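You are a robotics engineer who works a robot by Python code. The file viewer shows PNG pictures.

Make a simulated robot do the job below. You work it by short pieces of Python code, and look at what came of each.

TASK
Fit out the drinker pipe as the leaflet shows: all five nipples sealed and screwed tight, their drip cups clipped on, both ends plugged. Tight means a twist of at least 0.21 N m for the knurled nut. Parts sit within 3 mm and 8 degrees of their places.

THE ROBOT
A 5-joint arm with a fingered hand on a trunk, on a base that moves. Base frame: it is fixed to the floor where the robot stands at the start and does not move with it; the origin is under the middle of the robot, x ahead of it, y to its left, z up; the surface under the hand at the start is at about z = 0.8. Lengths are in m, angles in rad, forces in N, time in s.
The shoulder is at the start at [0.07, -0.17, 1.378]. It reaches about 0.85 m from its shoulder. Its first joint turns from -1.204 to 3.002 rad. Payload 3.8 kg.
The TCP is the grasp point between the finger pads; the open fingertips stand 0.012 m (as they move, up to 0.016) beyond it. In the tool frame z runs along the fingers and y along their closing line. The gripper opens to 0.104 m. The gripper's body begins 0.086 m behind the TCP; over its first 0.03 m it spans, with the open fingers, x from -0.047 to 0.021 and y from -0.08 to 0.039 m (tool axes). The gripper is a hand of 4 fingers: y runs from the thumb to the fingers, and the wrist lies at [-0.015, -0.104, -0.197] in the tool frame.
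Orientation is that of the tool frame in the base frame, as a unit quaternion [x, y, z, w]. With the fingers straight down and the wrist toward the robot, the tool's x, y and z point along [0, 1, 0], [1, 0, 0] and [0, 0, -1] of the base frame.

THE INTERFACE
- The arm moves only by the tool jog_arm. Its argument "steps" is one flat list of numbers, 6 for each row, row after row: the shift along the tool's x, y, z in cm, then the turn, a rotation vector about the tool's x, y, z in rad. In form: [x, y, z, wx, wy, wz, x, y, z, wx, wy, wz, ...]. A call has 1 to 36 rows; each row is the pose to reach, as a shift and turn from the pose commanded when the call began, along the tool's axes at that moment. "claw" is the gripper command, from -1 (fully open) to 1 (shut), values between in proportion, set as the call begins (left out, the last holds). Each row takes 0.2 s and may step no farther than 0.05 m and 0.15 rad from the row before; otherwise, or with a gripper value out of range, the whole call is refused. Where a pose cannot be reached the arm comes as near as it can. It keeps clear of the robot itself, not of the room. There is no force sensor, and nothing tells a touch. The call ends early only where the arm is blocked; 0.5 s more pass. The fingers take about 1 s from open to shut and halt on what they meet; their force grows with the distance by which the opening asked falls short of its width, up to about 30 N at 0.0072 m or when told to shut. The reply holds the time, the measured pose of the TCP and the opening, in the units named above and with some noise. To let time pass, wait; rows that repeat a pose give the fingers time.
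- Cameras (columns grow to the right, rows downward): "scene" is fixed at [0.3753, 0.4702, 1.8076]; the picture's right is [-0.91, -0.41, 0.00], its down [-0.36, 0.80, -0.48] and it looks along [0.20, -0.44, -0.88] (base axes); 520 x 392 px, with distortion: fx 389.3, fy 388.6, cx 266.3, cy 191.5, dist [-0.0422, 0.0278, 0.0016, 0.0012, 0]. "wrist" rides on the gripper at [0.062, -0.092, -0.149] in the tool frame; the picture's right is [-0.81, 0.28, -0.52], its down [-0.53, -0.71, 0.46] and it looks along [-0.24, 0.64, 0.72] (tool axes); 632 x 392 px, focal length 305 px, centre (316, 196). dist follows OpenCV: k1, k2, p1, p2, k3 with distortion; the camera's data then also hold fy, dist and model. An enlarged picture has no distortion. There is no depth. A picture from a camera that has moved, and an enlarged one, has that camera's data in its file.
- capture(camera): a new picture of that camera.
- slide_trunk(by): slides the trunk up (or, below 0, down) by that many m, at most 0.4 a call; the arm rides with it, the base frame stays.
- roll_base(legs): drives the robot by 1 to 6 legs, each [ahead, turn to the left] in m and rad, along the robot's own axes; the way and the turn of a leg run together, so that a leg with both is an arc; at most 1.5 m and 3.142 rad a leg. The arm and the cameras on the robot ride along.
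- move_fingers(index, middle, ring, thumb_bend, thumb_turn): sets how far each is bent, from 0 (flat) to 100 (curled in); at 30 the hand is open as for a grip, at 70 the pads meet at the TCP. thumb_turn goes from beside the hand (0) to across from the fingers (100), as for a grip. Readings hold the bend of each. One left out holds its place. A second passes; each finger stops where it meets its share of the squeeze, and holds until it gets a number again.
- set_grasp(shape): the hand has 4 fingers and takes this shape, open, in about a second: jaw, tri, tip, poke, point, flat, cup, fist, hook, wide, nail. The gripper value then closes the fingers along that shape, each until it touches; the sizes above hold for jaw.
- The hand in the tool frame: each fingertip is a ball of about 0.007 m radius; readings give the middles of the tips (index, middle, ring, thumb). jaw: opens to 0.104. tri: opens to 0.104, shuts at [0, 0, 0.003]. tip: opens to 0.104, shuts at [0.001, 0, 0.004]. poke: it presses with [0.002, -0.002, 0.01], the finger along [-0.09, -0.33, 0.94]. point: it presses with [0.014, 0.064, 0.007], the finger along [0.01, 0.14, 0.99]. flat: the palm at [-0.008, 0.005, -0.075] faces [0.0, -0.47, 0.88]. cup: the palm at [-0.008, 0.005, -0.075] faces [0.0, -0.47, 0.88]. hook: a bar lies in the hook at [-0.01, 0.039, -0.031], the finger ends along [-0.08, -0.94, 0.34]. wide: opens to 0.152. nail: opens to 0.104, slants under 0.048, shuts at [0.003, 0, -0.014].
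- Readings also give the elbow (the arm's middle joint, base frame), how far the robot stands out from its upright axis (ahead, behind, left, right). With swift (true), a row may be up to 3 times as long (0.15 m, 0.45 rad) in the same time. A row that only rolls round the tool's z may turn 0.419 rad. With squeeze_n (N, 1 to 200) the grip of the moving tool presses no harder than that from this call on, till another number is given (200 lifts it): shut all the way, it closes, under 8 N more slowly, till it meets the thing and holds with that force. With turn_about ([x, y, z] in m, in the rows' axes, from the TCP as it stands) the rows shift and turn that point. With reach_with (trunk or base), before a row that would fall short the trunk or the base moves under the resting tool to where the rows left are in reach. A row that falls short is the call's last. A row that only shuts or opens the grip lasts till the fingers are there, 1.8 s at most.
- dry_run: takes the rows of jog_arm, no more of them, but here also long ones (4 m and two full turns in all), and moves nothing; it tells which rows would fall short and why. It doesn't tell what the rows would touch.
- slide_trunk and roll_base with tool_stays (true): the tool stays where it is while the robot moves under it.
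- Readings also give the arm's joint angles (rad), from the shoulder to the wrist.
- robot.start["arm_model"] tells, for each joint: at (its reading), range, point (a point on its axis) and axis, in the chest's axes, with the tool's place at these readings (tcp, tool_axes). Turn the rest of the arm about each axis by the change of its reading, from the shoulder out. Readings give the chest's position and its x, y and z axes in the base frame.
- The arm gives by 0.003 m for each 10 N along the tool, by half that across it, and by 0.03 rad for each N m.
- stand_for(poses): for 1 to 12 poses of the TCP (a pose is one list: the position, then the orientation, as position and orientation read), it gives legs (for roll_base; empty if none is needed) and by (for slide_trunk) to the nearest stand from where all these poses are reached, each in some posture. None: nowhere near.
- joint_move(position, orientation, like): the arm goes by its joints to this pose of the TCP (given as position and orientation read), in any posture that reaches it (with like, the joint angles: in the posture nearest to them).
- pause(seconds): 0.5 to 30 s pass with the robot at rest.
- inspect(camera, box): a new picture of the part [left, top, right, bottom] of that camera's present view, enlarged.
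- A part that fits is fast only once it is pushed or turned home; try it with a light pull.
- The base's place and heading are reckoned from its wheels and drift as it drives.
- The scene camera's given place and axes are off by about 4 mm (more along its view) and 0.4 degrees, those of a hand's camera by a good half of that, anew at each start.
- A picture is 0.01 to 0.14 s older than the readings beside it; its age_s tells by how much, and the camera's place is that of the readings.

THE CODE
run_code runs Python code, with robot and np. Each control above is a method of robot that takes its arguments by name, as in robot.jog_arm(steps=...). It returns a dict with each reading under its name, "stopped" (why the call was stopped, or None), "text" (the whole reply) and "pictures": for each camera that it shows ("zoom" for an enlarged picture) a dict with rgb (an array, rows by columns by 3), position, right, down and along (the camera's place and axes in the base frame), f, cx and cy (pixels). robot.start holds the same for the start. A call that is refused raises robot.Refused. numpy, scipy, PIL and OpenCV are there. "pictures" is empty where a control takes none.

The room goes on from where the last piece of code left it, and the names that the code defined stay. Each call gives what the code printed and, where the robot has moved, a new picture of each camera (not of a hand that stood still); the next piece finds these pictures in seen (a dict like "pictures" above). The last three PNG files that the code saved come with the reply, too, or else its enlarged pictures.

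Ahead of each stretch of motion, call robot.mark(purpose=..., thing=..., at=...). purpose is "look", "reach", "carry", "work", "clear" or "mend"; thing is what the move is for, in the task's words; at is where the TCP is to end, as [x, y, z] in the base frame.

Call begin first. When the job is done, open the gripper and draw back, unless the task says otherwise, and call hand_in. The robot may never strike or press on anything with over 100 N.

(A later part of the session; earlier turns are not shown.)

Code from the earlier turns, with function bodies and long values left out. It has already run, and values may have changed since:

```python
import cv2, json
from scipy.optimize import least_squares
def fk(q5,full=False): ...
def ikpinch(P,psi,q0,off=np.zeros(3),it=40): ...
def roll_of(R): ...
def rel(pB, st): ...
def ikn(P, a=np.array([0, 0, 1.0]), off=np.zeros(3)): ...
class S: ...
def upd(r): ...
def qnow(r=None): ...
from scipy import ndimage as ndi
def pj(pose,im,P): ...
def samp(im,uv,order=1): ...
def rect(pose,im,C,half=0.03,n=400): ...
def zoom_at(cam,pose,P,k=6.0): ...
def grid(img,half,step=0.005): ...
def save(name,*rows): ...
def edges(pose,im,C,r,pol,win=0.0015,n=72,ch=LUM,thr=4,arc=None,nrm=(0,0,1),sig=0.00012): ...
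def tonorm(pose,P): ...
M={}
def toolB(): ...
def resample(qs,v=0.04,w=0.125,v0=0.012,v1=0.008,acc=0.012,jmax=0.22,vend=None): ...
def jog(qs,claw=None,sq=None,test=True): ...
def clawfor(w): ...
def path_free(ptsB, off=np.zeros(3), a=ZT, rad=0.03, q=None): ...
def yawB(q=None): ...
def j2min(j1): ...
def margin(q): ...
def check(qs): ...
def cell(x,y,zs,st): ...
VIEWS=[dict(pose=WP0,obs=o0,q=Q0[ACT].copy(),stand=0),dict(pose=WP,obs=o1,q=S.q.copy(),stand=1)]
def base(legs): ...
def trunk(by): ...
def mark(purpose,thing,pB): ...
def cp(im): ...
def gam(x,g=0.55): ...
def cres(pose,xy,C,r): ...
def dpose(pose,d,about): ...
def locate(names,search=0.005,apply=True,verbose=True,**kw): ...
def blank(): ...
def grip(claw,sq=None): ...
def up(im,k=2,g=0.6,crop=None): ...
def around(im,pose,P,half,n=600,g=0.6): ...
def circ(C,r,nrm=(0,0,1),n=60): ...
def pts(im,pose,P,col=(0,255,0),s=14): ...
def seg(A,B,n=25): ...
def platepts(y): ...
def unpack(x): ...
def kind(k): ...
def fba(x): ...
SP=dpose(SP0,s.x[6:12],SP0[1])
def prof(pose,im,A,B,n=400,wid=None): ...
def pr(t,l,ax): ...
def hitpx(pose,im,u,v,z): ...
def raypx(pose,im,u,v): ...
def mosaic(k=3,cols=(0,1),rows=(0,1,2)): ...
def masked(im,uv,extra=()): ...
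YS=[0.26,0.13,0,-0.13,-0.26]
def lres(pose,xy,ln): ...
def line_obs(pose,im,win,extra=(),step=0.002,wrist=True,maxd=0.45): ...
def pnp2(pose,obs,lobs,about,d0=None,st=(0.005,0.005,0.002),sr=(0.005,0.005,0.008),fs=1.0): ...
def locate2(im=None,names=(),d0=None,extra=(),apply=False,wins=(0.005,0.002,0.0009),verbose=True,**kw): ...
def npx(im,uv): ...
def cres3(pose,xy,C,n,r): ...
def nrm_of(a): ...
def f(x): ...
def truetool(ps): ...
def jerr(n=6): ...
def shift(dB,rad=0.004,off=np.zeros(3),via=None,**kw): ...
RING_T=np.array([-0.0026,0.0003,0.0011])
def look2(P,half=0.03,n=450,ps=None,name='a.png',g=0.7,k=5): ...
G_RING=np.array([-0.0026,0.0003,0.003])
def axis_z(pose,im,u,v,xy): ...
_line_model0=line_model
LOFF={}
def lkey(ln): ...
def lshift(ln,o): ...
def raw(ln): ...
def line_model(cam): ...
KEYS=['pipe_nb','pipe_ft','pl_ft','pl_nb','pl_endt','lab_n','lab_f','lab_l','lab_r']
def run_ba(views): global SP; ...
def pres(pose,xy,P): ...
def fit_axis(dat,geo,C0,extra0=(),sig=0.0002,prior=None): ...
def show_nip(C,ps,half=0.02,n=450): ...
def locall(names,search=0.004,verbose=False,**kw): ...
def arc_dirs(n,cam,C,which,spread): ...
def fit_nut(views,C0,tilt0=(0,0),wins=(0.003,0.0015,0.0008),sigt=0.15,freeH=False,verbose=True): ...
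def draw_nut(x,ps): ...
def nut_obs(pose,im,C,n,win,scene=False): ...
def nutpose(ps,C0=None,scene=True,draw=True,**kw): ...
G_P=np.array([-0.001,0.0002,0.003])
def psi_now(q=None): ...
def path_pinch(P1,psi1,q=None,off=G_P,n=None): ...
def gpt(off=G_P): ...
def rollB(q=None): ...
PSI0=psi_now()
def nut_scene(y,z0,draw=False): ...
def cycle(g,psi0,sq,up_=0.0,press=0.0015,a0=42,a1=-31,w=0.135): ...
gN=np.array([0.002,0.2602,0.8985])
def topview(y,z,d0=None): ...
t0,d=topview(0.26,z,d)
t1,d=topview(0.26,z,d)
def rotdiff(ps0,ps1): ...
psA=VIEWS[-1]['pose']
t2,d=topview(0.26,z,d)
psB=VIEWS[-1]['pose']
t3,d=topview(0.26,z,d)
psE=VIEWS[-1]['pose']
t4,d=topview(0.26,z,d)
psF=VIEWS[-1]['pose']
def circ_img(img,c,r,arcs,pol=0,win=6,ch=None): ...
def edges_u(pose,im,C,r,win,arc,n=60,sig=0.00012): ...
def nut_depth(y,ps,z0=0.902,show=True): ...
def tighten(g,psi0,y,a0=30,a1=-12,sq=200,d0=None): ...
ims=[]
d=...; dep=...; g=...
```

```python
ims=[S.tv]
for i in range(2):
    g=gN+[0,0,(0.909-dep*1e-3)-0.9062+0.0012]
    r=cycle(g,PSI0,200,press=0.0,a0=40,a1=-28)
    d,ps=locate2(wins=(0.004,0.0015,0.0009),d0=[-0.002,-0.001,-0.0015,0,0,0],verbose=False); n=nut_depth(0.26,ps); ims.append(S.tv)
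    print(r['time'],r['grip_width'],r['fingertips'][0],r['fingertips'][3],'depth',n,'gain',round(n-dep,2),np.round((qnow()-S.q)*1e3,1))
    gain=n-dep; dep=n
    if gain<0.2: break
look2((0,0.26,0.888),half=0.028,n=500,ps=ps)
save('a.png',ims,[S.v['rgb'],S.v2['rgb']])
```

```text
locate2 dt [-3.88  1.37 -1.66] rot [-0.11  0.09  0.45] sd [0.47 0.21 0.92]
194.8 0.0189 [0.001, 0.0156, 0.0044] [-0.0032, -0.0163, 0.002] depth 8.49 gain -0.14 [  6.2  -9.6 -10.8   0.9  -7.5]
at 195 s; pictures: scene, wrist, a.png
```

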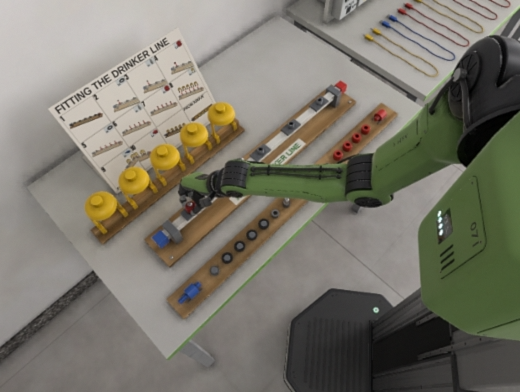

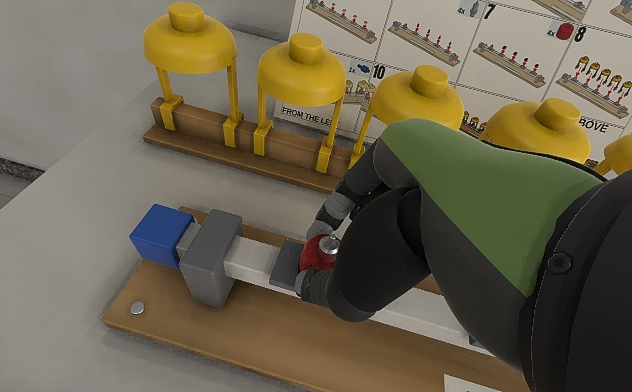

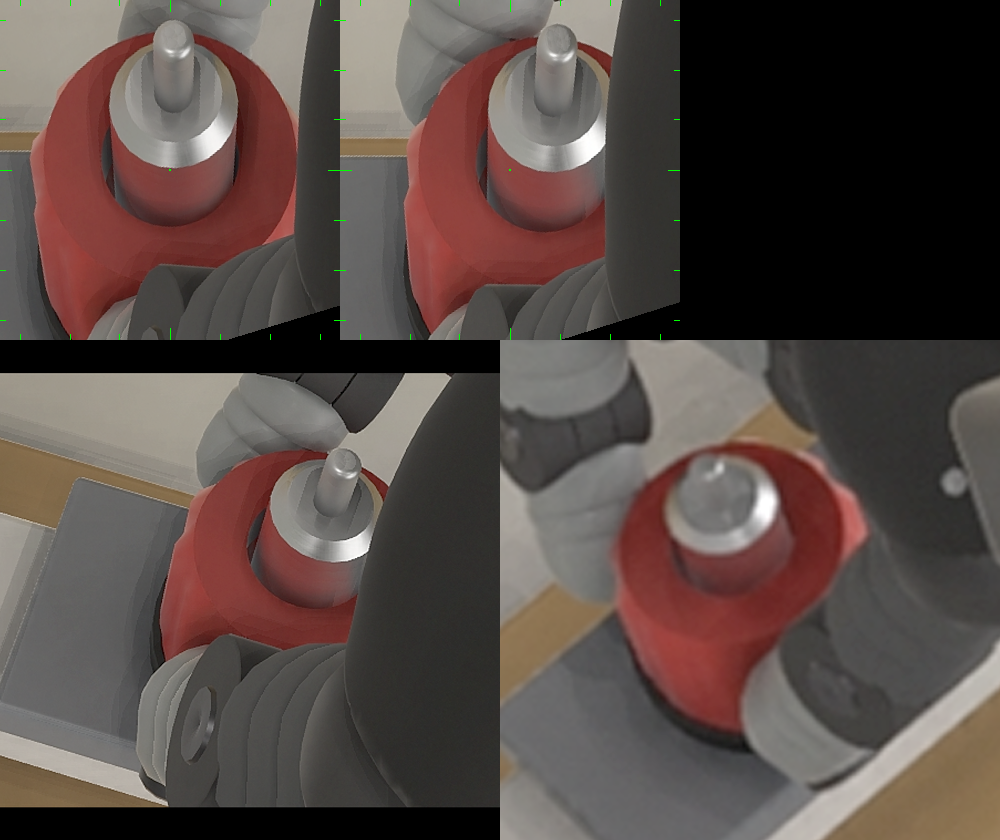

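```python
VIEWS.pop()
d,psA=locate2(wins=(0.003,0.0015,0.0009),d0=[-0.003,0.005,-0.0015,0,0,0.008],verbose=True); print(nut_depth(0.26,psA)); ims=[S.tv]; qA=qnow()
mark('clear','knurled nut',(0,0.26,0.95))
grip(clawfor(0.04))
d,psB=locate2(wins=(0.004,0.0015,0.0009),d0=[-0.002,0,-0.001,0,0,0],verbose=True); print(nut_depth(0.26,psB),rotdiff(psA,psB),np.round((qnow()-qA)*1e3,1)); ims.append(S.tv)
save('a.png',ims)
```

```text
locate2 dt [-3.93  6.27 -1.59] rot [-0.09  0.08  0.45] sd [0.47 0.18 0.92]
    pipe_nb:-0.01(33) pipe_ft:0.03(10) pl_nb:0.13(3) pl_endt:-0.01(8) {}
8.72
width 0.0407 bend [54.0, 94.0, 95.0, 55.0, 100.0] tips [[-0.0003, 0.0271, 0.0041], [-0.0094, -0.0041, -0.0479], [-0.0251, -0.0073, -0.0564], [0.0001, -0.0286, 0.0028]]
locate2 dt [-2.45 -1.6  -0.69] rot [-0.    0.19 -0.19] sd [0.39 0.19 0.79]
    pipe_nb:-0.04(38) pipe_ft:0.05(10) pl_ft:-0.09(3) pl_nb:0.11(7) pl_endt:0.00(8) {}
8.68 (array([ 1.48, -7.86,  0.9 ]), array([  1.5,   1.8, -11.2])) [-7. 10. 12. -9.  9.]
at 196 s; pictures: scene, wrist, a.png
```

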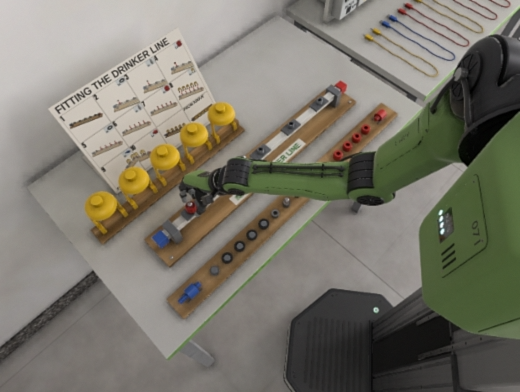

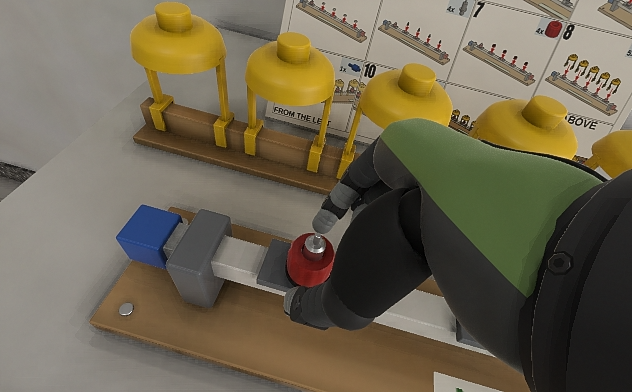

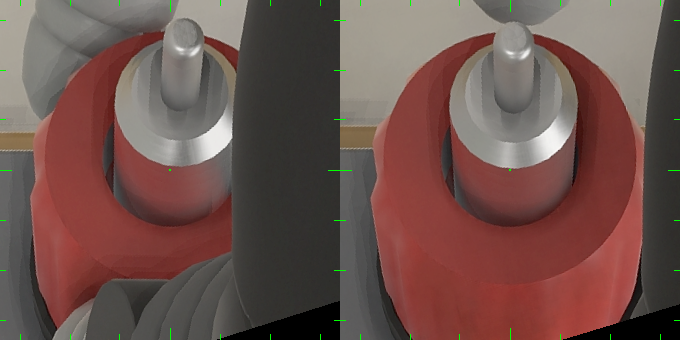

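```python
S.CB=(S.CB[0],S.CB[1]+np.array([-0.0015,-0.0005,-0.0005]))
for k in ('ring1','nut1','seat1'): M['x_'+k]=M.pop(k)
def kind(k): return k.replace('x_','').rstrip('12345')
mark('reach','sealing ring',(-0.15,0.276,0.828))
p,R=toolB()
qs=path_free([(p[0],p[1],0.945),(-0.15,0.276,0.925),(-0.15,0.276,0.868)],off=G_RING,rad=[0.02,0.03])
print(check(qs)); jog(resample(qs,v0=0.006))
upd(robot.set_grasp(shape='tri'))
d,ps=locall(['ring2','ring3','ring4']); blank()
```

```text
0.11905933214887517
locall dt [ 0.34 -0.88 -0.85] rot [ 0.01  0.04 -0.  ] sd [0.37 0.23 0.68] {'ring2': 0.03} lines 0.0
at 200 s; pictures: scene, wrist
```

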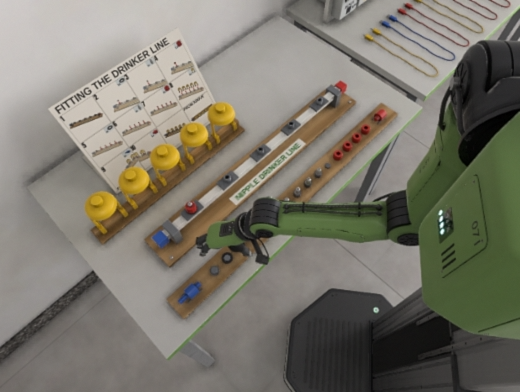

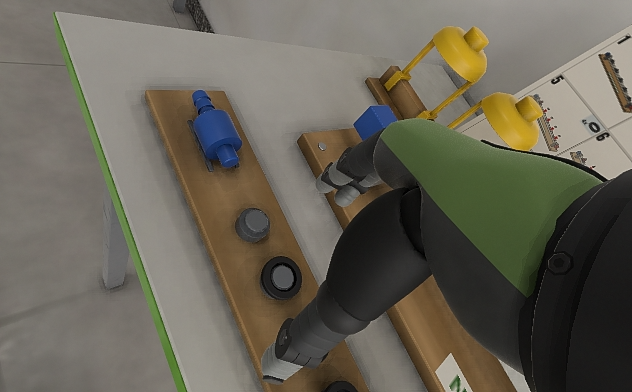

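```python
def ring_obs(pose,im,C,n,win,scene,mask=None):
    sig=0.00025 if scene else 0.00012; out=[]; cam=pose[1]
    for h,r_,pol,which,sp in ((-0.0048,0.0105,-1,'far',1.0),(0,0.0105,-1,'near',0.9),(-0.0043,0.0152,1,'near',1.1),(-0.0005,0.0149,1,'far',1.3)):
        P=edges(pose,im,C+n*h,r_,pol,win=win,nrm=n,sig=sig,thr=4,n=30,arc=arc_dirs(n,cam,C,which,sp))
        if len(P) and not scene:
            full=tonorm(pose,P)*304.7+[316,196]
            P=P[[cv2.pointPolygonTest(THUMB,(float(a),float(b)),False)<0 for a,b in full]]
        if len(P)>4: out.append((pose,tonorm(pose,P),h,r_))
    return out
THUMB=np.array([(345,225),(333,250),(330,270),(310,272),(292,272),(283,290),(290,320),(380,330),(420,220)],np.float32)
def fit_ring(views,C0,wins=(0.002,0.001,0.0006)):
    x=np.r_[C0,0,0]
    for win in wins:
        n=nrm_of(x[3:5]); dat=sum([ring_obs(p_,im,x[:3],n,win,sc) for p_,im,sc in views],[])
        def f(x):
            n=nrm_of(x[3:5]); fs=max(1,win/0.0006)
            r=np.concatenate([cres3(p_,xy,x[:3]+n*h,n,r_)/0.0002 for p_,xy,h,r_ in dat]); r=np.sign(r)*fs*np.sqrt(np.log1p((r/fs)**2))
            return np.r_[r,x[3:5]/0.05,(x[:3]-C0)/np.array([0.002,0.002,0.0007])]
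        x=least_squares(f,x,x_scale=[1e-3]*3+[0.05,0.05]).x
    print('ring top',x[:3],'tilt',np.round(np.degrees(x[3:5]),1),[len(d_[1]) for d_ in dat]); return x
def ringpose(ps,y,scene=True):
    pT,RT=truetool(ps); C0=pT+RT@RING_T
    look2(C0-[0,0,0.005],half=0.026,n=450,ps=ps,k=5)
    vs=[(ps,zoom_at('wrist',ps,C0,k=5),False)]+([(SP,zoom_at('scene',SP,C0),True)] if scene else [])
    x=fit_ring(vs,C0); n=nrm_of(x[3:5]); out=[]
    for v_,p_ in ((S.v,ps),(S.v2,SP)):
        v_=cp(v_); pts(v_,p_,circ(x[:3],0.0105,n,30)); pts(v_,p_,circ(x[:3]-n*0.0048,0.0105,n,30),(0,255,255)); pts(v_,p_,circ(x[:3]-n*0.0043,0.0152,n,30),(0,255,255)); pts(v_,p_,circ((0,y,0.8891),0.00593,n=24),(255,0,0)); out.append(v_['rgb'])
    save('a.png',out); print('   in tool',RT.T@(x[:3]-pT)); return x,RT.T@(x[:3]-pT)
def ring_pick_carry(k,j,d):
    yk=M['ring%d'%k][0][1]; y=YS[j-1]
    S.CB=(S.CB[0],S.CB[1]+d[:3])
    jog(resample(path_free([(-0.1497,yk,0.85),(-0.1497,yk,0.8232)],off=G_RING,rad=0.01),v=0.012,v0=0.006,v1=0.005),claw=clawfor(0.043))
    d,ps=locall(['ring%d'%k]); pT,RT=truetool(ps); e=np.array([-0.15,yk,0.8232])-(pT+RT@G_RING); print('to ring',np.round(e*1e3,1))
    assert np.abs(e).max()<0.004
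    if np.abs(e).max()>0.0014: jog(shift(e,v=0.003),claw=clawfor(0.036))
    grip(1,8); assert 0.018<S.r['grip_width']<0.03
    M['x_ring%d'%k]=M.pop('ring%d'%k)
    mark('carry','sealing ring',(0,y,0.885)); g=gpt(G_RING)
    ym=g[1]+(y-g[1])*0.3
    qs=path_free([(g[0],g[1],0.865),(-0.11,ym,0.925),(0,y,0.93),(0,y,0.905)],off=G_RING,rad=[0.025,0.04,0.02]); print('margin',check(qs))
    jog(resample(qs,v0=0.004,v1=0.005)); print(S.r['grip_width'],'yaw',yawB())
def seatnames(j): return [n_ for n_ in ['seat%d'%i for i in (j-1,j+1)] if n_ in M]
ring_pick_carry(2,2,d)
d,ps=locate2(wins=(0.004,0.0015,0.0009)); x,RT_=ringpose(ps,0.13)
```

```text
locall dt [0.47 0.68 0.67] rot [0.01 0.03 0.  ] sd [0.41 0.06 0.56] {'ring2': 0.03} lines 0.0
to ring [-0.8 -0.7 -0.7]
width 0.0225 bend [63.0, 61.0, 98.0, 61.0, 100.0] tips [[0.0079, 0.0155, 0.0039], [-0.0078, 0.0187, 0.0035], [-0.025, -0.0067, -0.0602], [0.0003, -0.0191, 0.004]]
margin 0.12184985079677654
0.0225 yaw 8.802680011426864
locate2 dt [-0.76  1.25 -0.24] rot [ 0.17  0.07 -0.28] sd [0.18 0.22 0.21]
    pipe_nb:-0.05(148) pipe_ft:0.04(11) pipe_ft:0.00(30) pipe_ft:-0.02(10) pl_ft:0.04(6) pl_nb:0.03(27) pl_endt:-0.01(8) pl_ft:0.02(4) pl_nb:0.03(13) pl_ft:-0.04(6) pl_nb:0.01(8) lab_n:-0.02(34) lab_f:-0.04(63) lab_l:0.01(13) {}
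ring top [-0.0005  0.1302  0.905 ] tilt [ 0.6 -2.2] [28, 9, 15, 13, 19, 9, 19, 8]
   in tool [-0.0036  0.0005  0.0028]
at 205 s; pictures: scene, wrist, a.png
```

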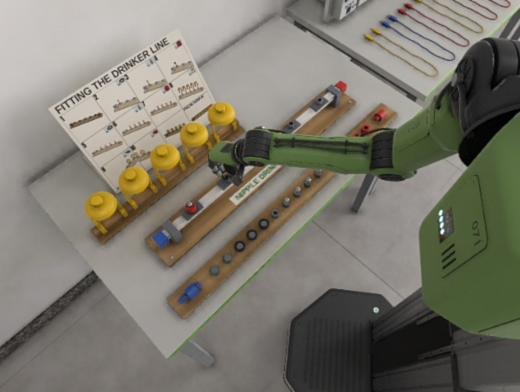

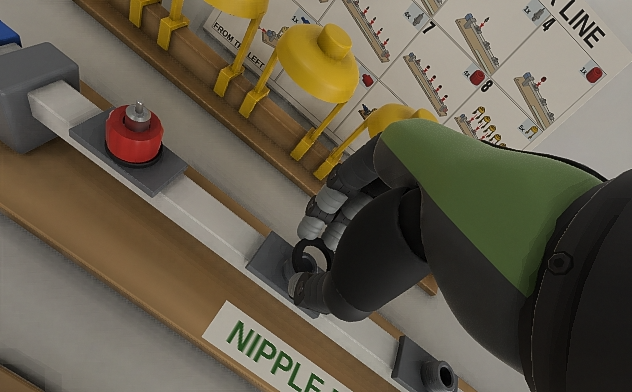

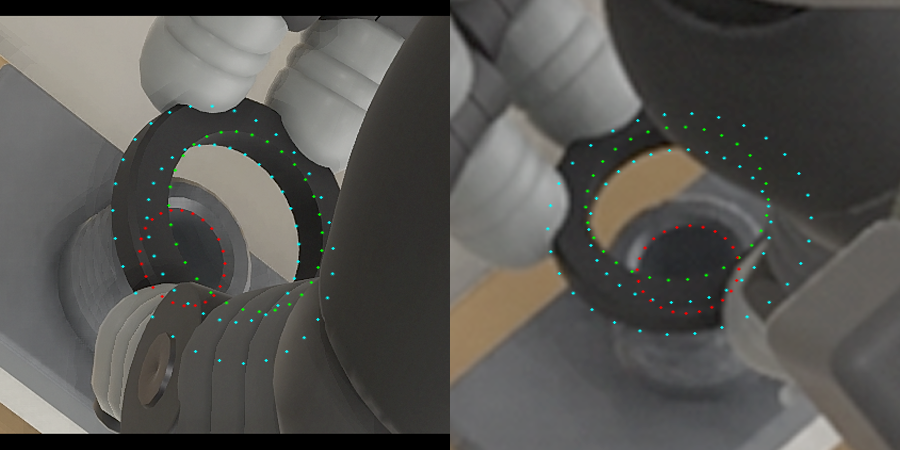

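```python
def stage(T,y,z,d,ps,bias=(0,0),first=True,**kw):
    pT,RT=truetool(ps); e=np.array([0,y,z])-(pT+RT@T)+np.r_[bias,0]
    via=[(e[0],e[1],max(e[2]*0.6,-0.005) if first else -0.0015)] 
    jog(shift(e,via=via,rad=0.0015,off=T,**dict(dict(v=0.005,v0=0.003,v1=0.003),**kw)))
    d,ps=locate2(d0=d,wins=(0.0025,0.0009),verbose=False); pT,RT=truetool(ps); C=pT+RT@T; print('   part at',np.round((C-[0,y,0])*1e3,1)); return d,ps,C
def ring_place(y,T,d,ps):
    d,ps,C=stage(T,y,0.8975,d,ps,bias=(-0.0002,0.0004))
    assert np.abs(C[:2]-[0,y]).max()<0.0018
    zt=0.8815+0.0036-T[2]
    d,ps,C=stage(T,y,zt,d,ps,first=False)
    look2((0,y,0.882),ps=ps,n=330); held=[S.v['rgb'],S.v2['rgb']]
    assert abs(C[2]-zt)<0.0018,'blocked'
    mark('clear','sealing ring',(0,y,0.92))
    grip(clawfor(0.038))
    d,ps=locate2(d0=d,wins=(0.002,0.0009),verbose=False); look2((0,y,0.882),ps=ps,n=330)
    for v_,p_ in ((S.v,ps),(S.v2,SP)): pts(v_,p_,circ((0,y,0.8795),0.0146,n=40))
    save('a.png',held+[S.v['rgb'],S.v2['rgb']]); return d,ps
d,ps=ring_place(0.13,RT_,d,ps)
```

```text
locate2 dt [-0.48  0.36  0.76] rot [ 0.14  0.05 -0.27] sd [0.18 0.2  0.22]
   part at [  0.1  -0.5 898.5]
locate2 dt [-0.58  1.7   2.53] rot [ 0.27 -0.09 -0.14] sd [0.18 0.17 0.22]
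   part at [ -0.1   1.3 884.1]
width 0.0394 bend [55.0, 56.0, 96.0, 55.0, 100.0] tips [[0.0083, 0.027, 0.0028], [-0.0098, 0.0254, 0.0037], [-0.0247, -0.0072, -0.0559], [0.0003, -0.0267, 0.0029]]
locate2 dt [-1.16  1.42 -0.48] rot [ 0.19  0.09 -0.17] sd [0.21 0.16 0.29]
at 208 s; pictures: scene, wrist, a.png
```

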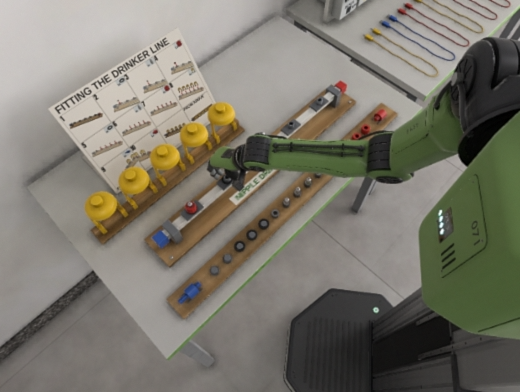

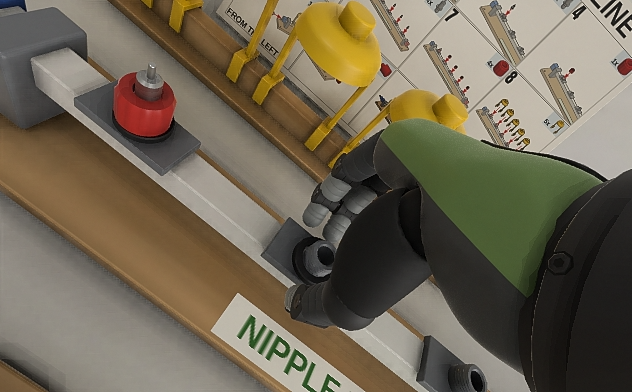

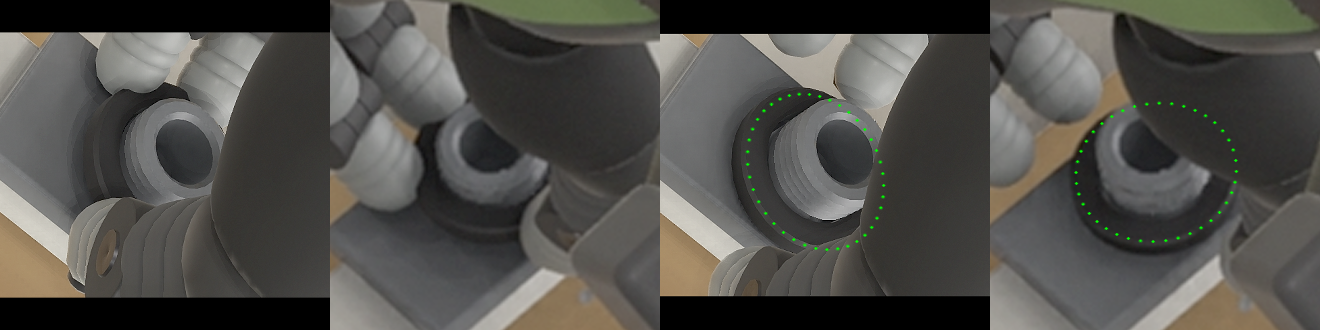

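```python
G_RING=np.array([-0.003,0.0004,0.003]); RING_T=np.array([-0.0031,0.0004,0.002])
def to_hover(name,y,z,off,zt=0.925,claw=None):
    mark('reach',name,(-0.15,y,0.83)); g=gpt(off)
    qs=path_free([(g[0],g[1],zt),(-0.15,y,zt-0.015),(-0.15,y,z)],off=off,rad=[0.02,0.025]); print('margin',round(check(qs),3))
    jog(resample(qs,v0=0.006),claw=claw); print('yaw',round(yawB(),1))
def have(*n): return [k for k in n if k in M]
RINGS=['ring%d'%i for i in range(1,6)]
to_hover('sealing ring',0.23,0.864,G_RING,claw=clawfor(0.043))
d,ps=locall(have(*RINGS))
ring_pick_carry(3,3,d)
d,ps=locate2(wins=(0.004,0.0015,0.0009),names=['seat2','seat4']); x,RT_=ringpose(ps,0.0)
```

```text
margin 0.19
yaw 35.1
locall dt [0.48 0.1  0.91] rot [0.08 0.15 0.14] sd [0.17 0.13 0.3 ] {'ring3': 0.04, 'ring4': 0.04} lines 0.01
locall dt [-1.29 -0.63 -0.64] rot [-0.    0.07  0.02] sd [0.43 0.06 0.57] {'ring3': 0.03} lines 0.09
to ring [1.  0.6 0.6]
width 0.0247 bend [62.0, 60.0, 95.0, 59.0, 100.0] tips [[0.0097, 0.016, 0.0047], [-0.0088, 0.0201, 0.0042], [-0.0247, -0.0072, -0.0559], [0.0, -0.0233, 0.003]]
margin 0.1867812122386451
0.0203 yaw -11.628353006148927
   seat2 d mm [ 0.12 -0.05] r 5.96 n 72
   seat4 d mm [0.07 0.38] r 5.86 n 72
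locate2 dt [-1.65  1.   -1.7 ] rot [ 0.35 -0.13 -0.15] sd [0.06 0.1  0.09]
    pipe_nb:-0.07(111) pipe_ft:0.01(30) pipe_ft:0.04(3) pl_ft:0.01(6) pl_ft:-0.11(6) pl_nb:0.08(25) pl_endt:-0.02(5) pl_ft:-0.07(6) pl_nb:0.10(11) pl_nb:0.12(9) lab_n:-0.06(146) lab_f:-0.01(148) lab_l:0.03(9) lab_r:0.17(13) {'seat2': 0.05, 'seat4': 0.11}
ring top [-0.0025 -0.0009  0.9042] tilt [-2.4  0.3] [26, 15, 10, 11, 7, 11]
   in tool [-0.005 -0.     0.002]
at 216 s; pictures: scene, wrist, a.png
```

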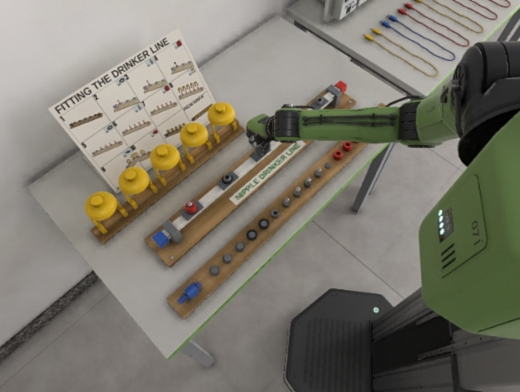

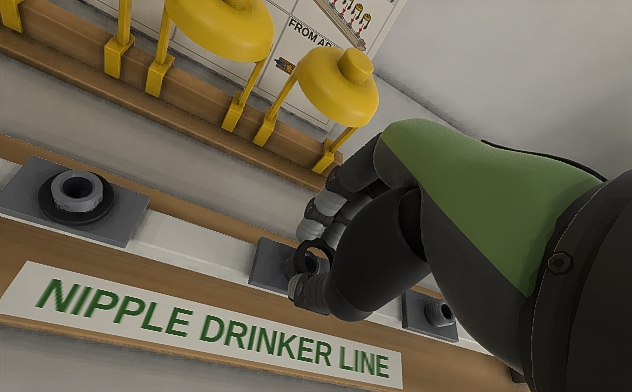

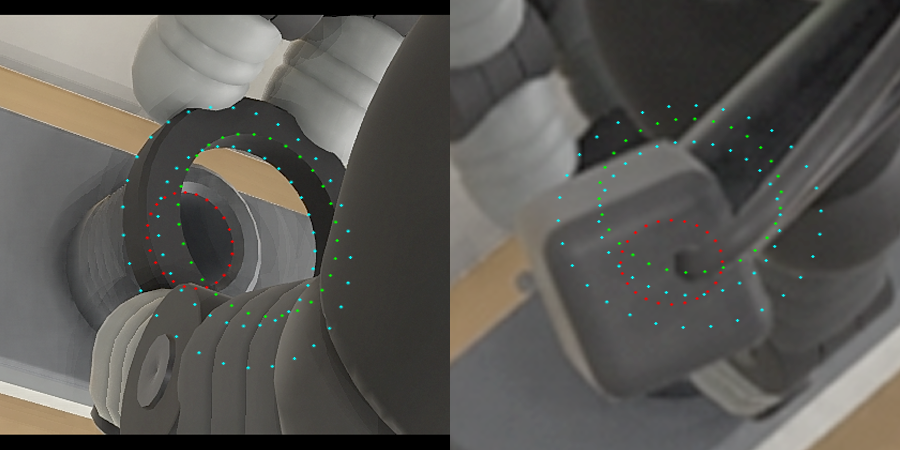

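```python
RING_T=np.array([-0.0048,0.0,0.0014])
x,RT_=ringpose(ps,0.0,scene=False)
assert np.linalg.norm(RT_-RING_T)<0.002
RING_T=np.array([-0.0031,0.0004,0.0016]); G_RING=np.array([-0.0012,0.0004,0.003])
d,ps=ring_place(0.0,RT_,d,ps)
```

```text
ring top [-0.0028 -0.0005  0.905 ] tilt [0.  0.6] [27, 14, 10]
   in tool [-0.0047 -0.0004  0.0013]
locate2 dt [-0.96  0.62 -1.09] rot [ 0.25 -0.04 -0.04] sd [0.14 0.25 0.19]
   part at [  0.5   0.  898.1]
locate2 dt [-1.46  1.21  0.17] rot [ 0.27 -0.07 -0.04] sd [0.15 0.23 0.18]
   part at [ -0.5   0.6 885.1]
width 0.0374 bend [55.0, 56.0, 96.0, 56.0, 100.0] tips [[0.0095, 0.0264, 0.0038], [-0.0089, 0.0261, 0.0046], [-0.0253, -0.0069, -0.0569], [0.0, -0.0273, 0.0034]]
locate2 dt [-1.95  0.8  -1.45] rot [ 0.22 -0.03  0.13] sd [0.14 0.23 0.18]
at 219 s; pictures: scene, wrist, a.png
```

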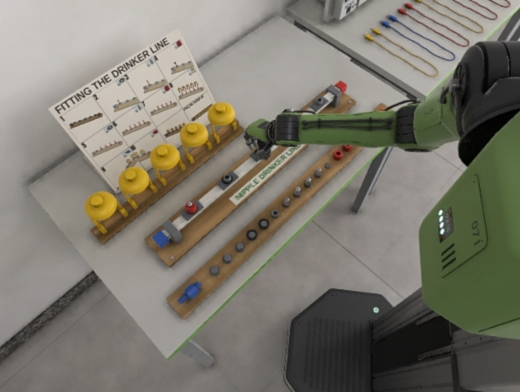

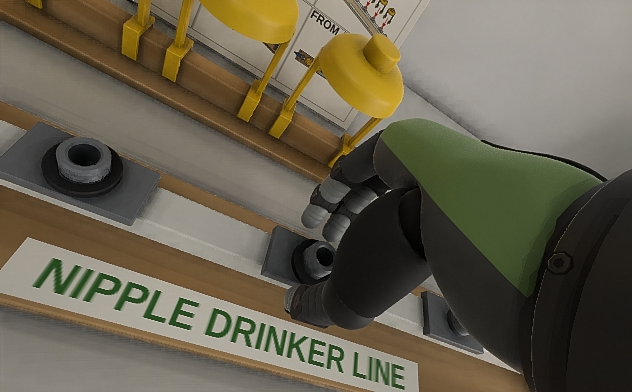

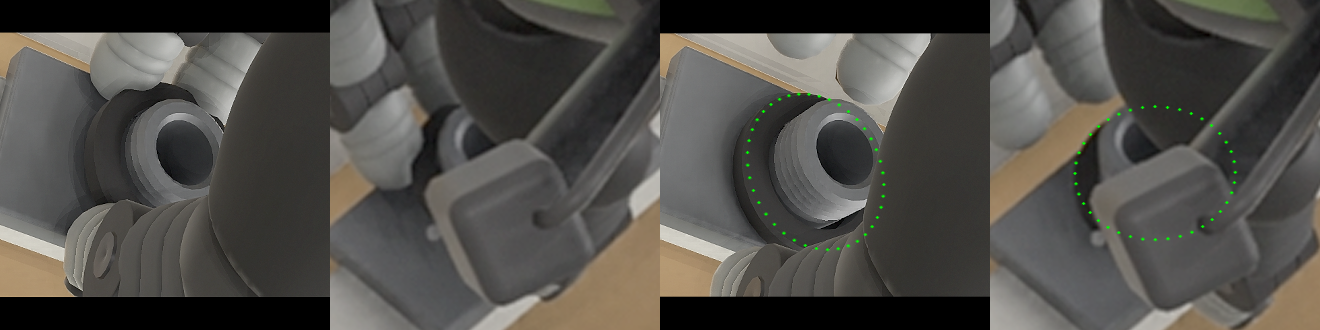

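```python
def screw_range(y,st,z=0.896,maxroll=(38,28)):
    P=rel((0,y,z),st); q,e,yaw=ikn(P,off=G_P)
    if e>1e-5 or margin(q)<0: return '    -     '
    out=[]
    for s,mr in zip((1,-1),maxroll):
        qq=q.copy(); last=0
        for dd in np.arange(2,70,2):
            q2,e,_=ikpinch(P,yaw+s*np.radians(dd),qq,off=G_P,it=12)
            if e>1e-5 or margin(q2)<0.02 or abs(np.degrees(roll_of(fk(q2)[1])))>mr or np.abs(q2-qq).max()>0.25: break
            qq=q2; last=dd
        out.append(last)
    return '%4.0f+%d-%d'%(np.degrees(yaw+st[2]),*out)
bx,by,h=S.CB[1]; print(S.CB[1])
print('          ring4      ring5      nip2       nip5       nut2       nut3       nut4       nut5   | seat4, seat5 | screw 2..5')
for th in (0.0,0.1,0.2,0.3,0.35,0.4,0.45):
    st=[bx,by,th,h]
    print('%.2f '%th+' '.join([cell(-0.15,y,(0.828,0.87),st) for y in (0.184,0.138,0.046,-0.092)]+[cell(-0.15,y,(0.822,0.9),st) for y in (-0.184,-0.23,-0.276,-0.322)]+['|']+[cell(0,y,(0.88,0.95),st) for y in (-0.13,-0.26)]+['|']+[screw_range(y,st) for y in YS[1:]]))
```

```text
[-0.595   0.1085  1.4791]
          ring4      ring5      nip2       nip5       nut2       nut3       nut4       nut5   | seat4, seat5 | screw 2..5
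0.00      -          -          -       -6(0.24)  -18(0.39)  -24(0.46)  -30(0.52)  -37(0.57) |  -11(0.30)  -28(0.49) |     -         6+40-34  -11+46-30  -29+50-26
0.10      -          -       12(0.07)   -6(0.32)  -17(0.47)  -24(0.54)  -31(0.60)  -38(0.65) |  -14(0.37)  -31(0.55) |   22+0-0    4+42-32  -14+48-28  -33+54-24
0.20      -          -       12(0.15)   -5(0.40)  -16(0.55)  -23(0.62)  -31(0.67)  -39(0.72) |  -16(0.46)  -36(0.62) |   19+36-36    2+44-30  -17+52-26  -37+60-20
0.30      -       24(0.06)   13(0.23)   -3(0.49)  -14(0.63)  -21(0.69)  -29(0.75)      -     |  -19(0.55)  -41(0.71) |   17+42-34   -1+48-28  -20+58-22  -44+68-14
0.35   29(0.02)   24(0.10)   13(0.27)   -2(0.53)  -13(0.67)  -19(0.66)      -          -     |  -21(0.60)  -45(0.74) |   16+42-32   -2+50-26  -22+60-20  -49+68-10
0.40   29(0.06)   24(0.14)   14(0.31)   -1(0.57)  -11(0.60)  -17(0.58)      -          -     |  -23(0.64)  -50(0.64) |   15+44-30   -3+52-26  -25+64-16  -56+68-8
0.45   29(0.10)   24(0.18)   14(0.35)    1(0.61)   -8(0.52)  -13(0.46)      -          -     |  -25(0.69)  -58(0.45) |   14+46-30   -4+54-24  -27+68-14  -67+68-6
at 219 s; pictures: none, as the robot has not moved
```

```python
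g=gpt(G_RING)
jog(resample(path_free([(g[0],g[1],0.925),(-0.09,0.12,0.93)],off=G_RING,rad=0.02),v0=0.006),claw=clawfor(0.043))
mark('reach','sealing ring',(-0.15,0.184,0.83))
base([[0,-0.275]]); print(gpt(G_RING))
qs=path_free([(-0.15,0.184,0.91),(-0.15,0.184,0.864)],off=G_RING,rad=0.03); print(check(qs)); jog(resample(qs))
d,ps=locall(have(*RINGS),search=0.008,st=(0.008,0.008,0.0015),sr=(0.004,0.004,0.015)); blank()
```

```text
stand [-0.5952  0.1081  1.4791] heading 0.3692386565039364
[-0.1066 -0.02    0.93  ]
0.026128983811324946
locall dt [-0.36  2.46  1.33] rot [0.28 0.25 0.17] sd [0.1  0.1  0.24] {'ring4': 0.05, 'ring5': 0.05} lines 0.08
at 225 s; pictures: scene, wrist
```

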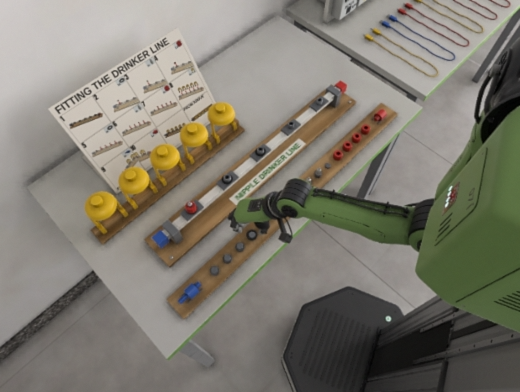

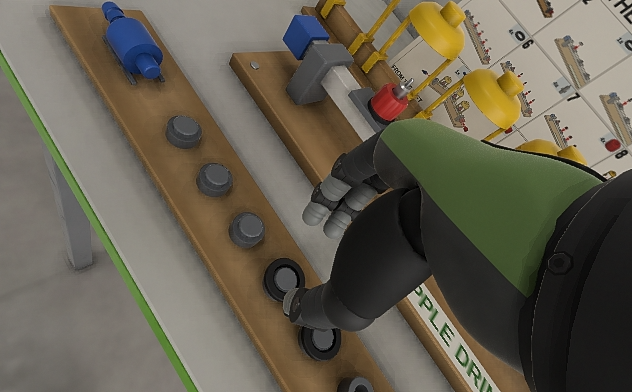

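```python
ring_pick_carry(4,4,d)
d,ps=locate2(wins=(0.004,0.0015,0.0009),names=['seat3','seat5']); x,RT_=ringpose(ps,-0.13,scene=False)
```

```text
locall dt [-0.78 -0.53 -0.12] rot [0.15 0.16 0.31] sd [0.36 0.06 0.49] {'ring4': 0.04} lines 0.44
to ring [0.5 0.5 0.1]
width 0.0228 bend [62.0, 61.0, 97.0, 61.0, 100.0] tips [[0.0088, 0.0167, 0.0039], [-0.0086, 0.0192, 0.0037], [-0.0245, -0.0069, -0.0581], [0.0008, -0.0194, 0.0032]]
margin 0.044158312961117385
0.0217 yaw -24.367181603023713
   seat3 d mm [-0.98  2.84] r 6.18 n 72
locate2 dt [-1.59 -1.38  0.13] rot [ 0.16 -0.04 -0.27] sd [0.21 0.15 0.23]
    pipe_nb:-0.03(71) pipe_ft:-0.00(30) pl_ft:-0.14(6) pl_ft:-0.13(3) pl_ft:-0.15(6) lab_n:-0.07(79) lab_f:-0.03(83) lab_r:0.02(13) {'seat3': 0.05}
ring top [-0.0014 -0.1319  0.9068] tilt [ 0.6 -2.5] [30, 12, 13, 14]
   in tool [-0.0017  0.0008  0.0013]
at 230 s; pictures: scene, wrist, a.png
```

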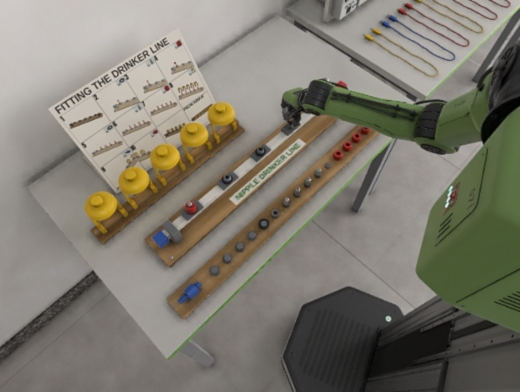

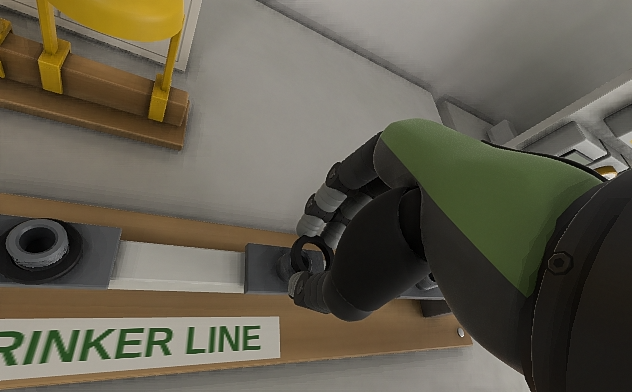

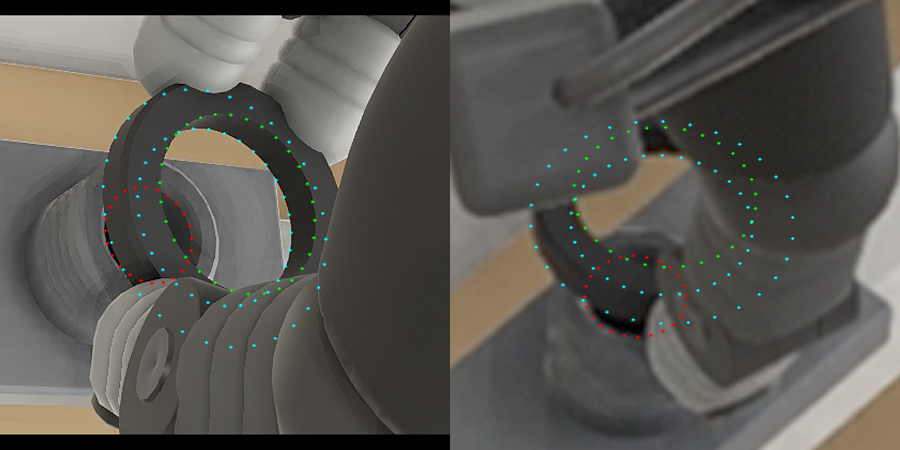

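```python
_lm1=_line_model0
def _line_model0(cam):
    L_=_lm1(cam); Y=np.array([0,1.,0])
    for y in YS:
        for s in (1,-1):
            ye=y+s*0.029
            if s*(cam[1]-ye)>0.004: L_.append(('pl_endb',(-0.008,ye,0.8698),(0.008,ye,0.8698),0,s*Y,1))
    return L_
mz=mosaic(); lo=[(ln,xy) for ln,xy in line_obs(ps,mz,0.001) if ln[0]=='pl_endb']
print([(np.round(ln[1][1],3),len(xy),np.round(np.median(lres(ps,xy,ln))*1e3,2)) for ln,xy in lo])
if lo: LOFF['pl_endb']=np.array([np.median(np.concatenate([lres(ps,xy,ln) for ln,xy in lo])),0])
KEYS.append('pl_endb')
def stage(T,y,z,d,ps,bias=(0,0),first=True,**kw):
    pT,RT=truetool(ps); e=np.array([0,y,z])-(pT+RT@T)+np.r_[bias,0]
    via=[(e[0],e[1],max(e[2]*0.6,-0.005) if first else -0.0015)] 
    jog(shift(e,via=via,rad=0.0015,off=T,**dict(dict(v=0.005,v0=0.003,v1=0.003),**kw)))
    d,ps=locate2(d0=d,wins=(0.0025,0.0012,0.0009),verbose=False,names=[n_ for n_ in M if n_.startswith('seat') and 0.05<M[n_][0][1]-y<0.2]); pT,RT=truetool(ps); C=pT+RT@T; print('   part at',np.round((C-[0,y,0])*1e3,1)); return d,ps,C
def ring_place(y,T,d,ps,bias=(-0.0002,0.0002)):
    d,ps,C=stage(T,y,0.8975,d,ps,bias=bias)
    assert np.abs(C[:2]-[0,y]).max()<0.0018
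    zt=0.8822+0.0036-T[2]
    d,ps,C=stage(T,y,zt,d,ps,first=False)
    look2((0,y,0.882),ps=ps,n=330); held=[S.v['rgb'],S.v2['rgb']]
    assert abs(C[2]-zt)<0.0022,'blocked'
    mark('clear','sealing ring',(0,y,0.92))
    grip(clawfor(0.038))
    d,ps=locate2(d0=d,wins=(0.002,0.0009),verbose=False); look2((0,y,0.882),ps=ps,n=330)
    for v_,p_ in ((S.v,ps),(S.v2,SP)): pts(v_,p_,circ((0,y,0.8795),0.0146,n=40))
    save('a.png',held+[S.v['rgb'],S.v2['rgb']]); return d,ps
d,ps=ring_place(-0.13,RT_,d,ps,bias=(-0.0002,0))
```

```text
[(np.float64(-0.029), 6, np.float64(-0.33)), (np.float64(-0.101), 8, np.float64(0.38))]
locate2 dt [-0.74 -0.97 -0.14] rot [ 0.18  0.   -0.25] sd [0.13 0.08 0.15]
   part at [  0.6   0.4 897.2]
locate2 dt [ 0.15 -0.16  1.57] rot [ 0.16 -0.09 -0.2 ] sd [0.1  0.07 0.13]
   part at [  0.9   0.8 886.2]
width 0.0389 bend [55.0, 55.0, 96.0, 55.0, 100.0] tips [[0.008, 0.0266, 0.0037], [-0.0087, 0.0274, 0.0037], [-0.0246, -0.0069, -0.0559], [0.0006, -0.0269, 0.0031]]
locate2 dt [-0.8   0.21 -0.08] rot [ 0.01 -0.16 -0.16] sd [0.16 0.17 0.29]
at 233 s; pictures: scene, wrist, a.png
```

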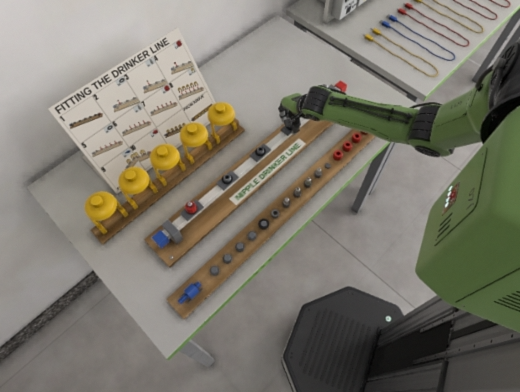

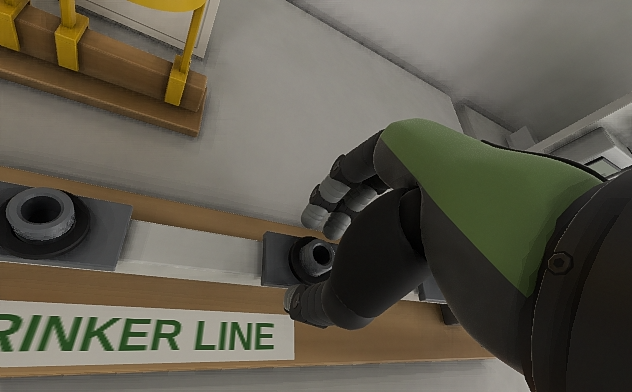

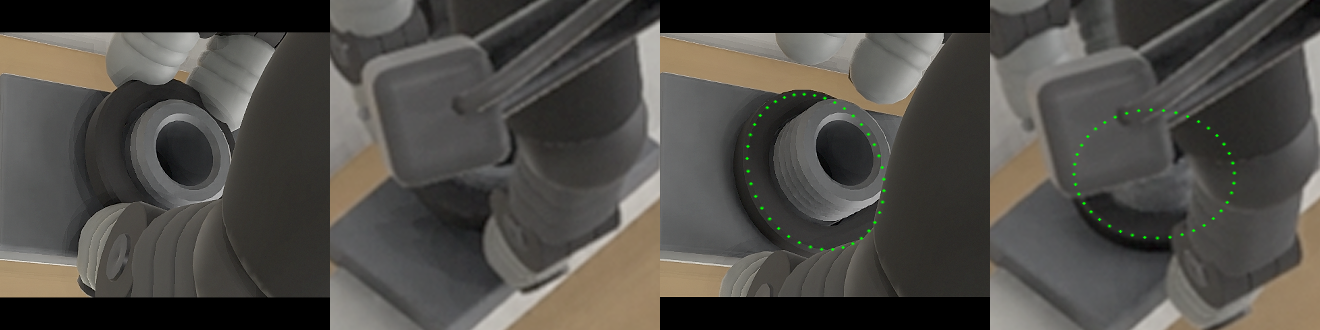

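```python
RING_T=np.array([-0.002,0.0006,0.0014])
to_hover('sealing ring',0.138,0.864,G_RING,claw=clawfor(0.043))
d,ps=locall(have(*RINGS))
ring_pick_carry(5,5,d)
d,ps=locate2(wins=(0.004,0.0015,0.0009),names=['seat4'],d0=[-0.001,-0.001,0,0,0,0]); x,RT_=ringpose(ps,-0.26,scene=False)
```

```text
margin 0.116
yaw 23.9
locall dt [-0.85 -1.6  -0.5 ] rot [0.16 0.12 0.13] sd [0.2  0.11 0.51] {'ring5': 0.03} lines 0.16
locall dt [-0.34  0.41 -0.8 ] rot [0.21 0.1  0.13] sd [0.36 0.09 0.5 ] {'ring5': 0.03} lines 0.67
to ring [ 0.  -0.4  0.8]
width 0.0216 bend [63.0, 61.0, 95.0, 61.0, 100.0] tips [[0.0087, 0.0157, 0.0037], [-0.0085, 0.0193, 0.0043], [-0.0246, -0.0069, -0.0559], [-0.0001, -0.0203, 0.0032]]
margin 0.11936448543686552
0.022 yaw -53.16358745449682
locate2 dt [ 0.91  1.61 -2.05] rot [-0.21 -0.57 -0.1 ] sd [0.22 0.19 0.41]
    pipe_nb:0.22(38) pipe_ft:0.26(30) pl_endt:0.09(7) pl_ft:-0.05(6) pl_endb:0.06(8) {}
ring top [-0.0001 -0.258   0.9049] tilt [7.4 8.6] [28, 6, 8, 16]
   in tool [-0.0018 -0.0006  0.001 ]
at 243 s; pictures: scene, wrist, a.png
```

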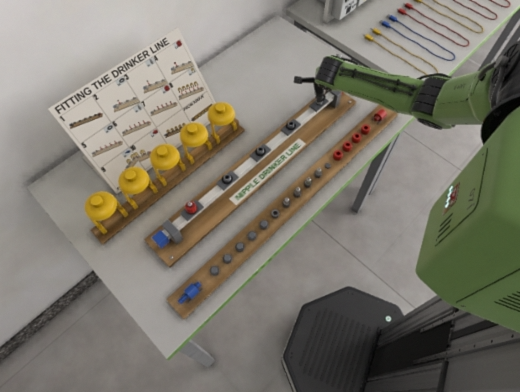

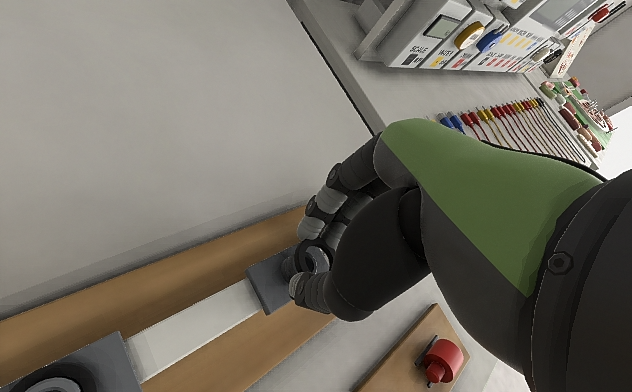

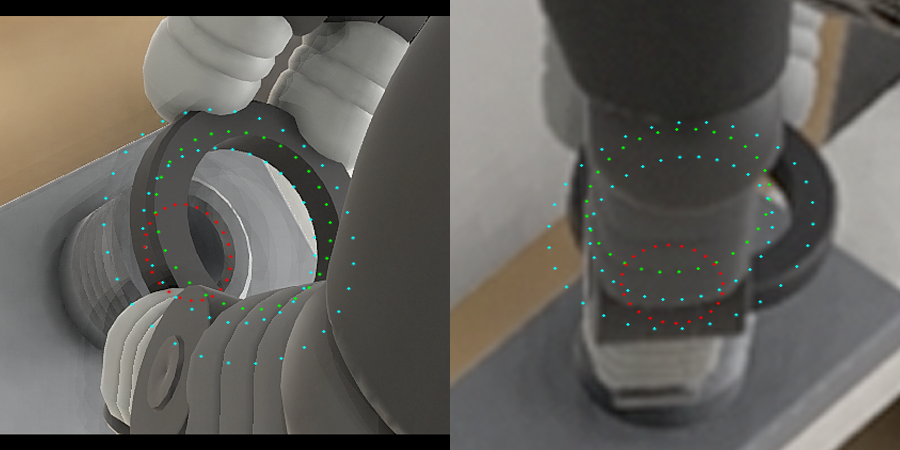

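```python
RING_T=np.array([-0.0052,0.0,0.0012])
x,RT_=ringpose(ps,-0.26,scene=False)
look2((0,-0.26,0.895),half=0.03,n=640,ps=ps,k=4); n=nrm_of(x[3:5]); out=[]
for v_,p_ in ((S.v,ps),(S.v2,SP)):
    v_=cp(v_); pts(v_,p_,circ(x[:3],0.0105,n,30)); pts(v_,p_,circ(x[:3],0.0148,n,30)); pts(v_,p_,circ(x[:3]-n*0.0043,0.0152,n,30),(0,255,255))
    pts(v_,p_,circ((0,-0.26,0.8891),0.00593,n=24),(255,0,0)); pts(v_,p_,circ((0,-0.26,0.8893),0.0099,n=30),(255,0,0)); pts(v_,p_,circ((0,-0.26,0.875),0.0099,n=30),(255,0,0)); out.append(v_['rgb'])
save('a.png',out); print(ps[1])
```

```text
ring top [-0.0018 -0.2601  0.9049] tilt [-1.2 -1.3] [28, 15, 11]
   in tool [-0.0044  0.0002  0.001 ]
[-0.0042 -0.1458  1.0545]
at 243 s; pictures: a.png
```

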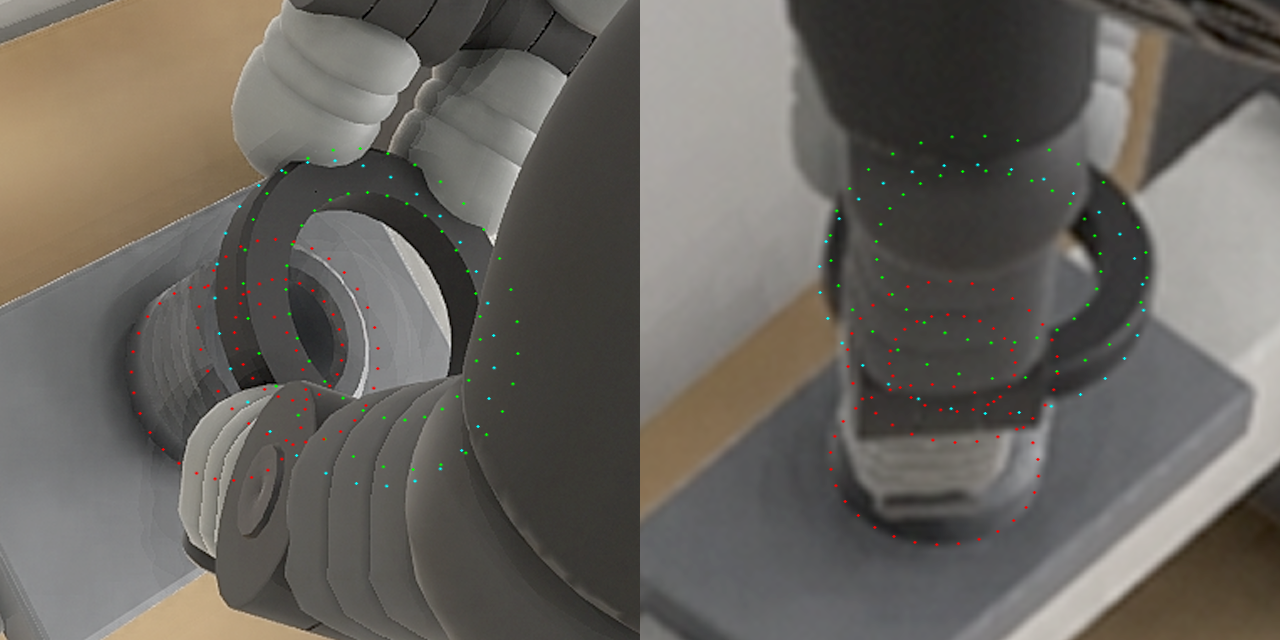

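```python
_lm2=_line_model0
def line_model(cam):
    out=[]
    mir=np.array([-1,1,1.])
    def mirror(l): return (l[0],l[1]*mir,l[2]*mir,l[3],l[4]*mir,l[5],(l[6][0],np.array(l[6][1])*mir,np.array(l[6][2])*mir,l[6][3],l[6][4]*mir,l[6][5]))
    for ln in _lm2(cam):
        l=lshift(ln,LOFF.get(ln[0],(0,0)))
        if ln[0]=='pipe_nb':
            if cam[0]<-0.012: out.append(l)
            if cam[0]>0.012: out.append(mirror(l))
        elif ln[0]=='pipe_ft':
            if cam[0]<0.010: out.append(l)
            if cam[0]>-0.010: out.append(mirror(l))
        elif ln[0]=='pl_nb':
            if cam[0]<-0.017: out.append(l)
        elif ln[0]=='pl_ft':
            if cam[0]<0.015: out.append(l)
            if cam[0]>-0.015: out.append(mirror(l))
        else: out.append(l)
    return out
VIEWS.pop()
d,ps=locate2(wins=(0.003,0.0015,0.0009),d0=d,sr=(0.003,0.003,0.004))
x,RT_=ringpose(ps,-0.26,scene=False)
look2((0,-0.26,0.895),half=0.025,n=560,ps=ps,k=4); n=nrm_of(x[3:5]); out=[]
for v_,p_ in ((S.v,ps),(S.v2,SP)):
    v_=cp(v_); pts(v_,p_,circ(x[:3],0.0105,n,30)); pts(v_,p_,circ(x[:3],0.0148,n,30)); pts(v_,p_,circ(x[:3]-n*0.0043,0.0152,n,30),(0,255,255))
    pts(v_,p_,circ((0,-0.26,0.8891),0.00593,n=24),(255,0,0)); pts(v_,p_,circ((0,-0.26,0.8893),0.0099,n=30),(255,0,0)); pts(v_,p_,circ((0,-0.26,0.875),0.0099,n=30),(255,0,0)); out.append(v_['rgb'])
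save('a.png',out)
```

```text
locate2 dt [0.71 3.74 2.7 ] rot [-0.06  0.   -0.2 ] sd [0.17 0.17 0.41]
    pipe_ft:0.13(30) pipe_ft:0.11(30) pl_endt:0.11(7) pl_ft:-0.03(6) pl_endb:0.08(8) {}
ring top [-0.002  -0.258   0.9097] tilt [-0.7 -1.4] [28, 15, 12]
   in tool [-0.0044  0.0001  0.001 ]
at 243 s; pictures: a.png
```

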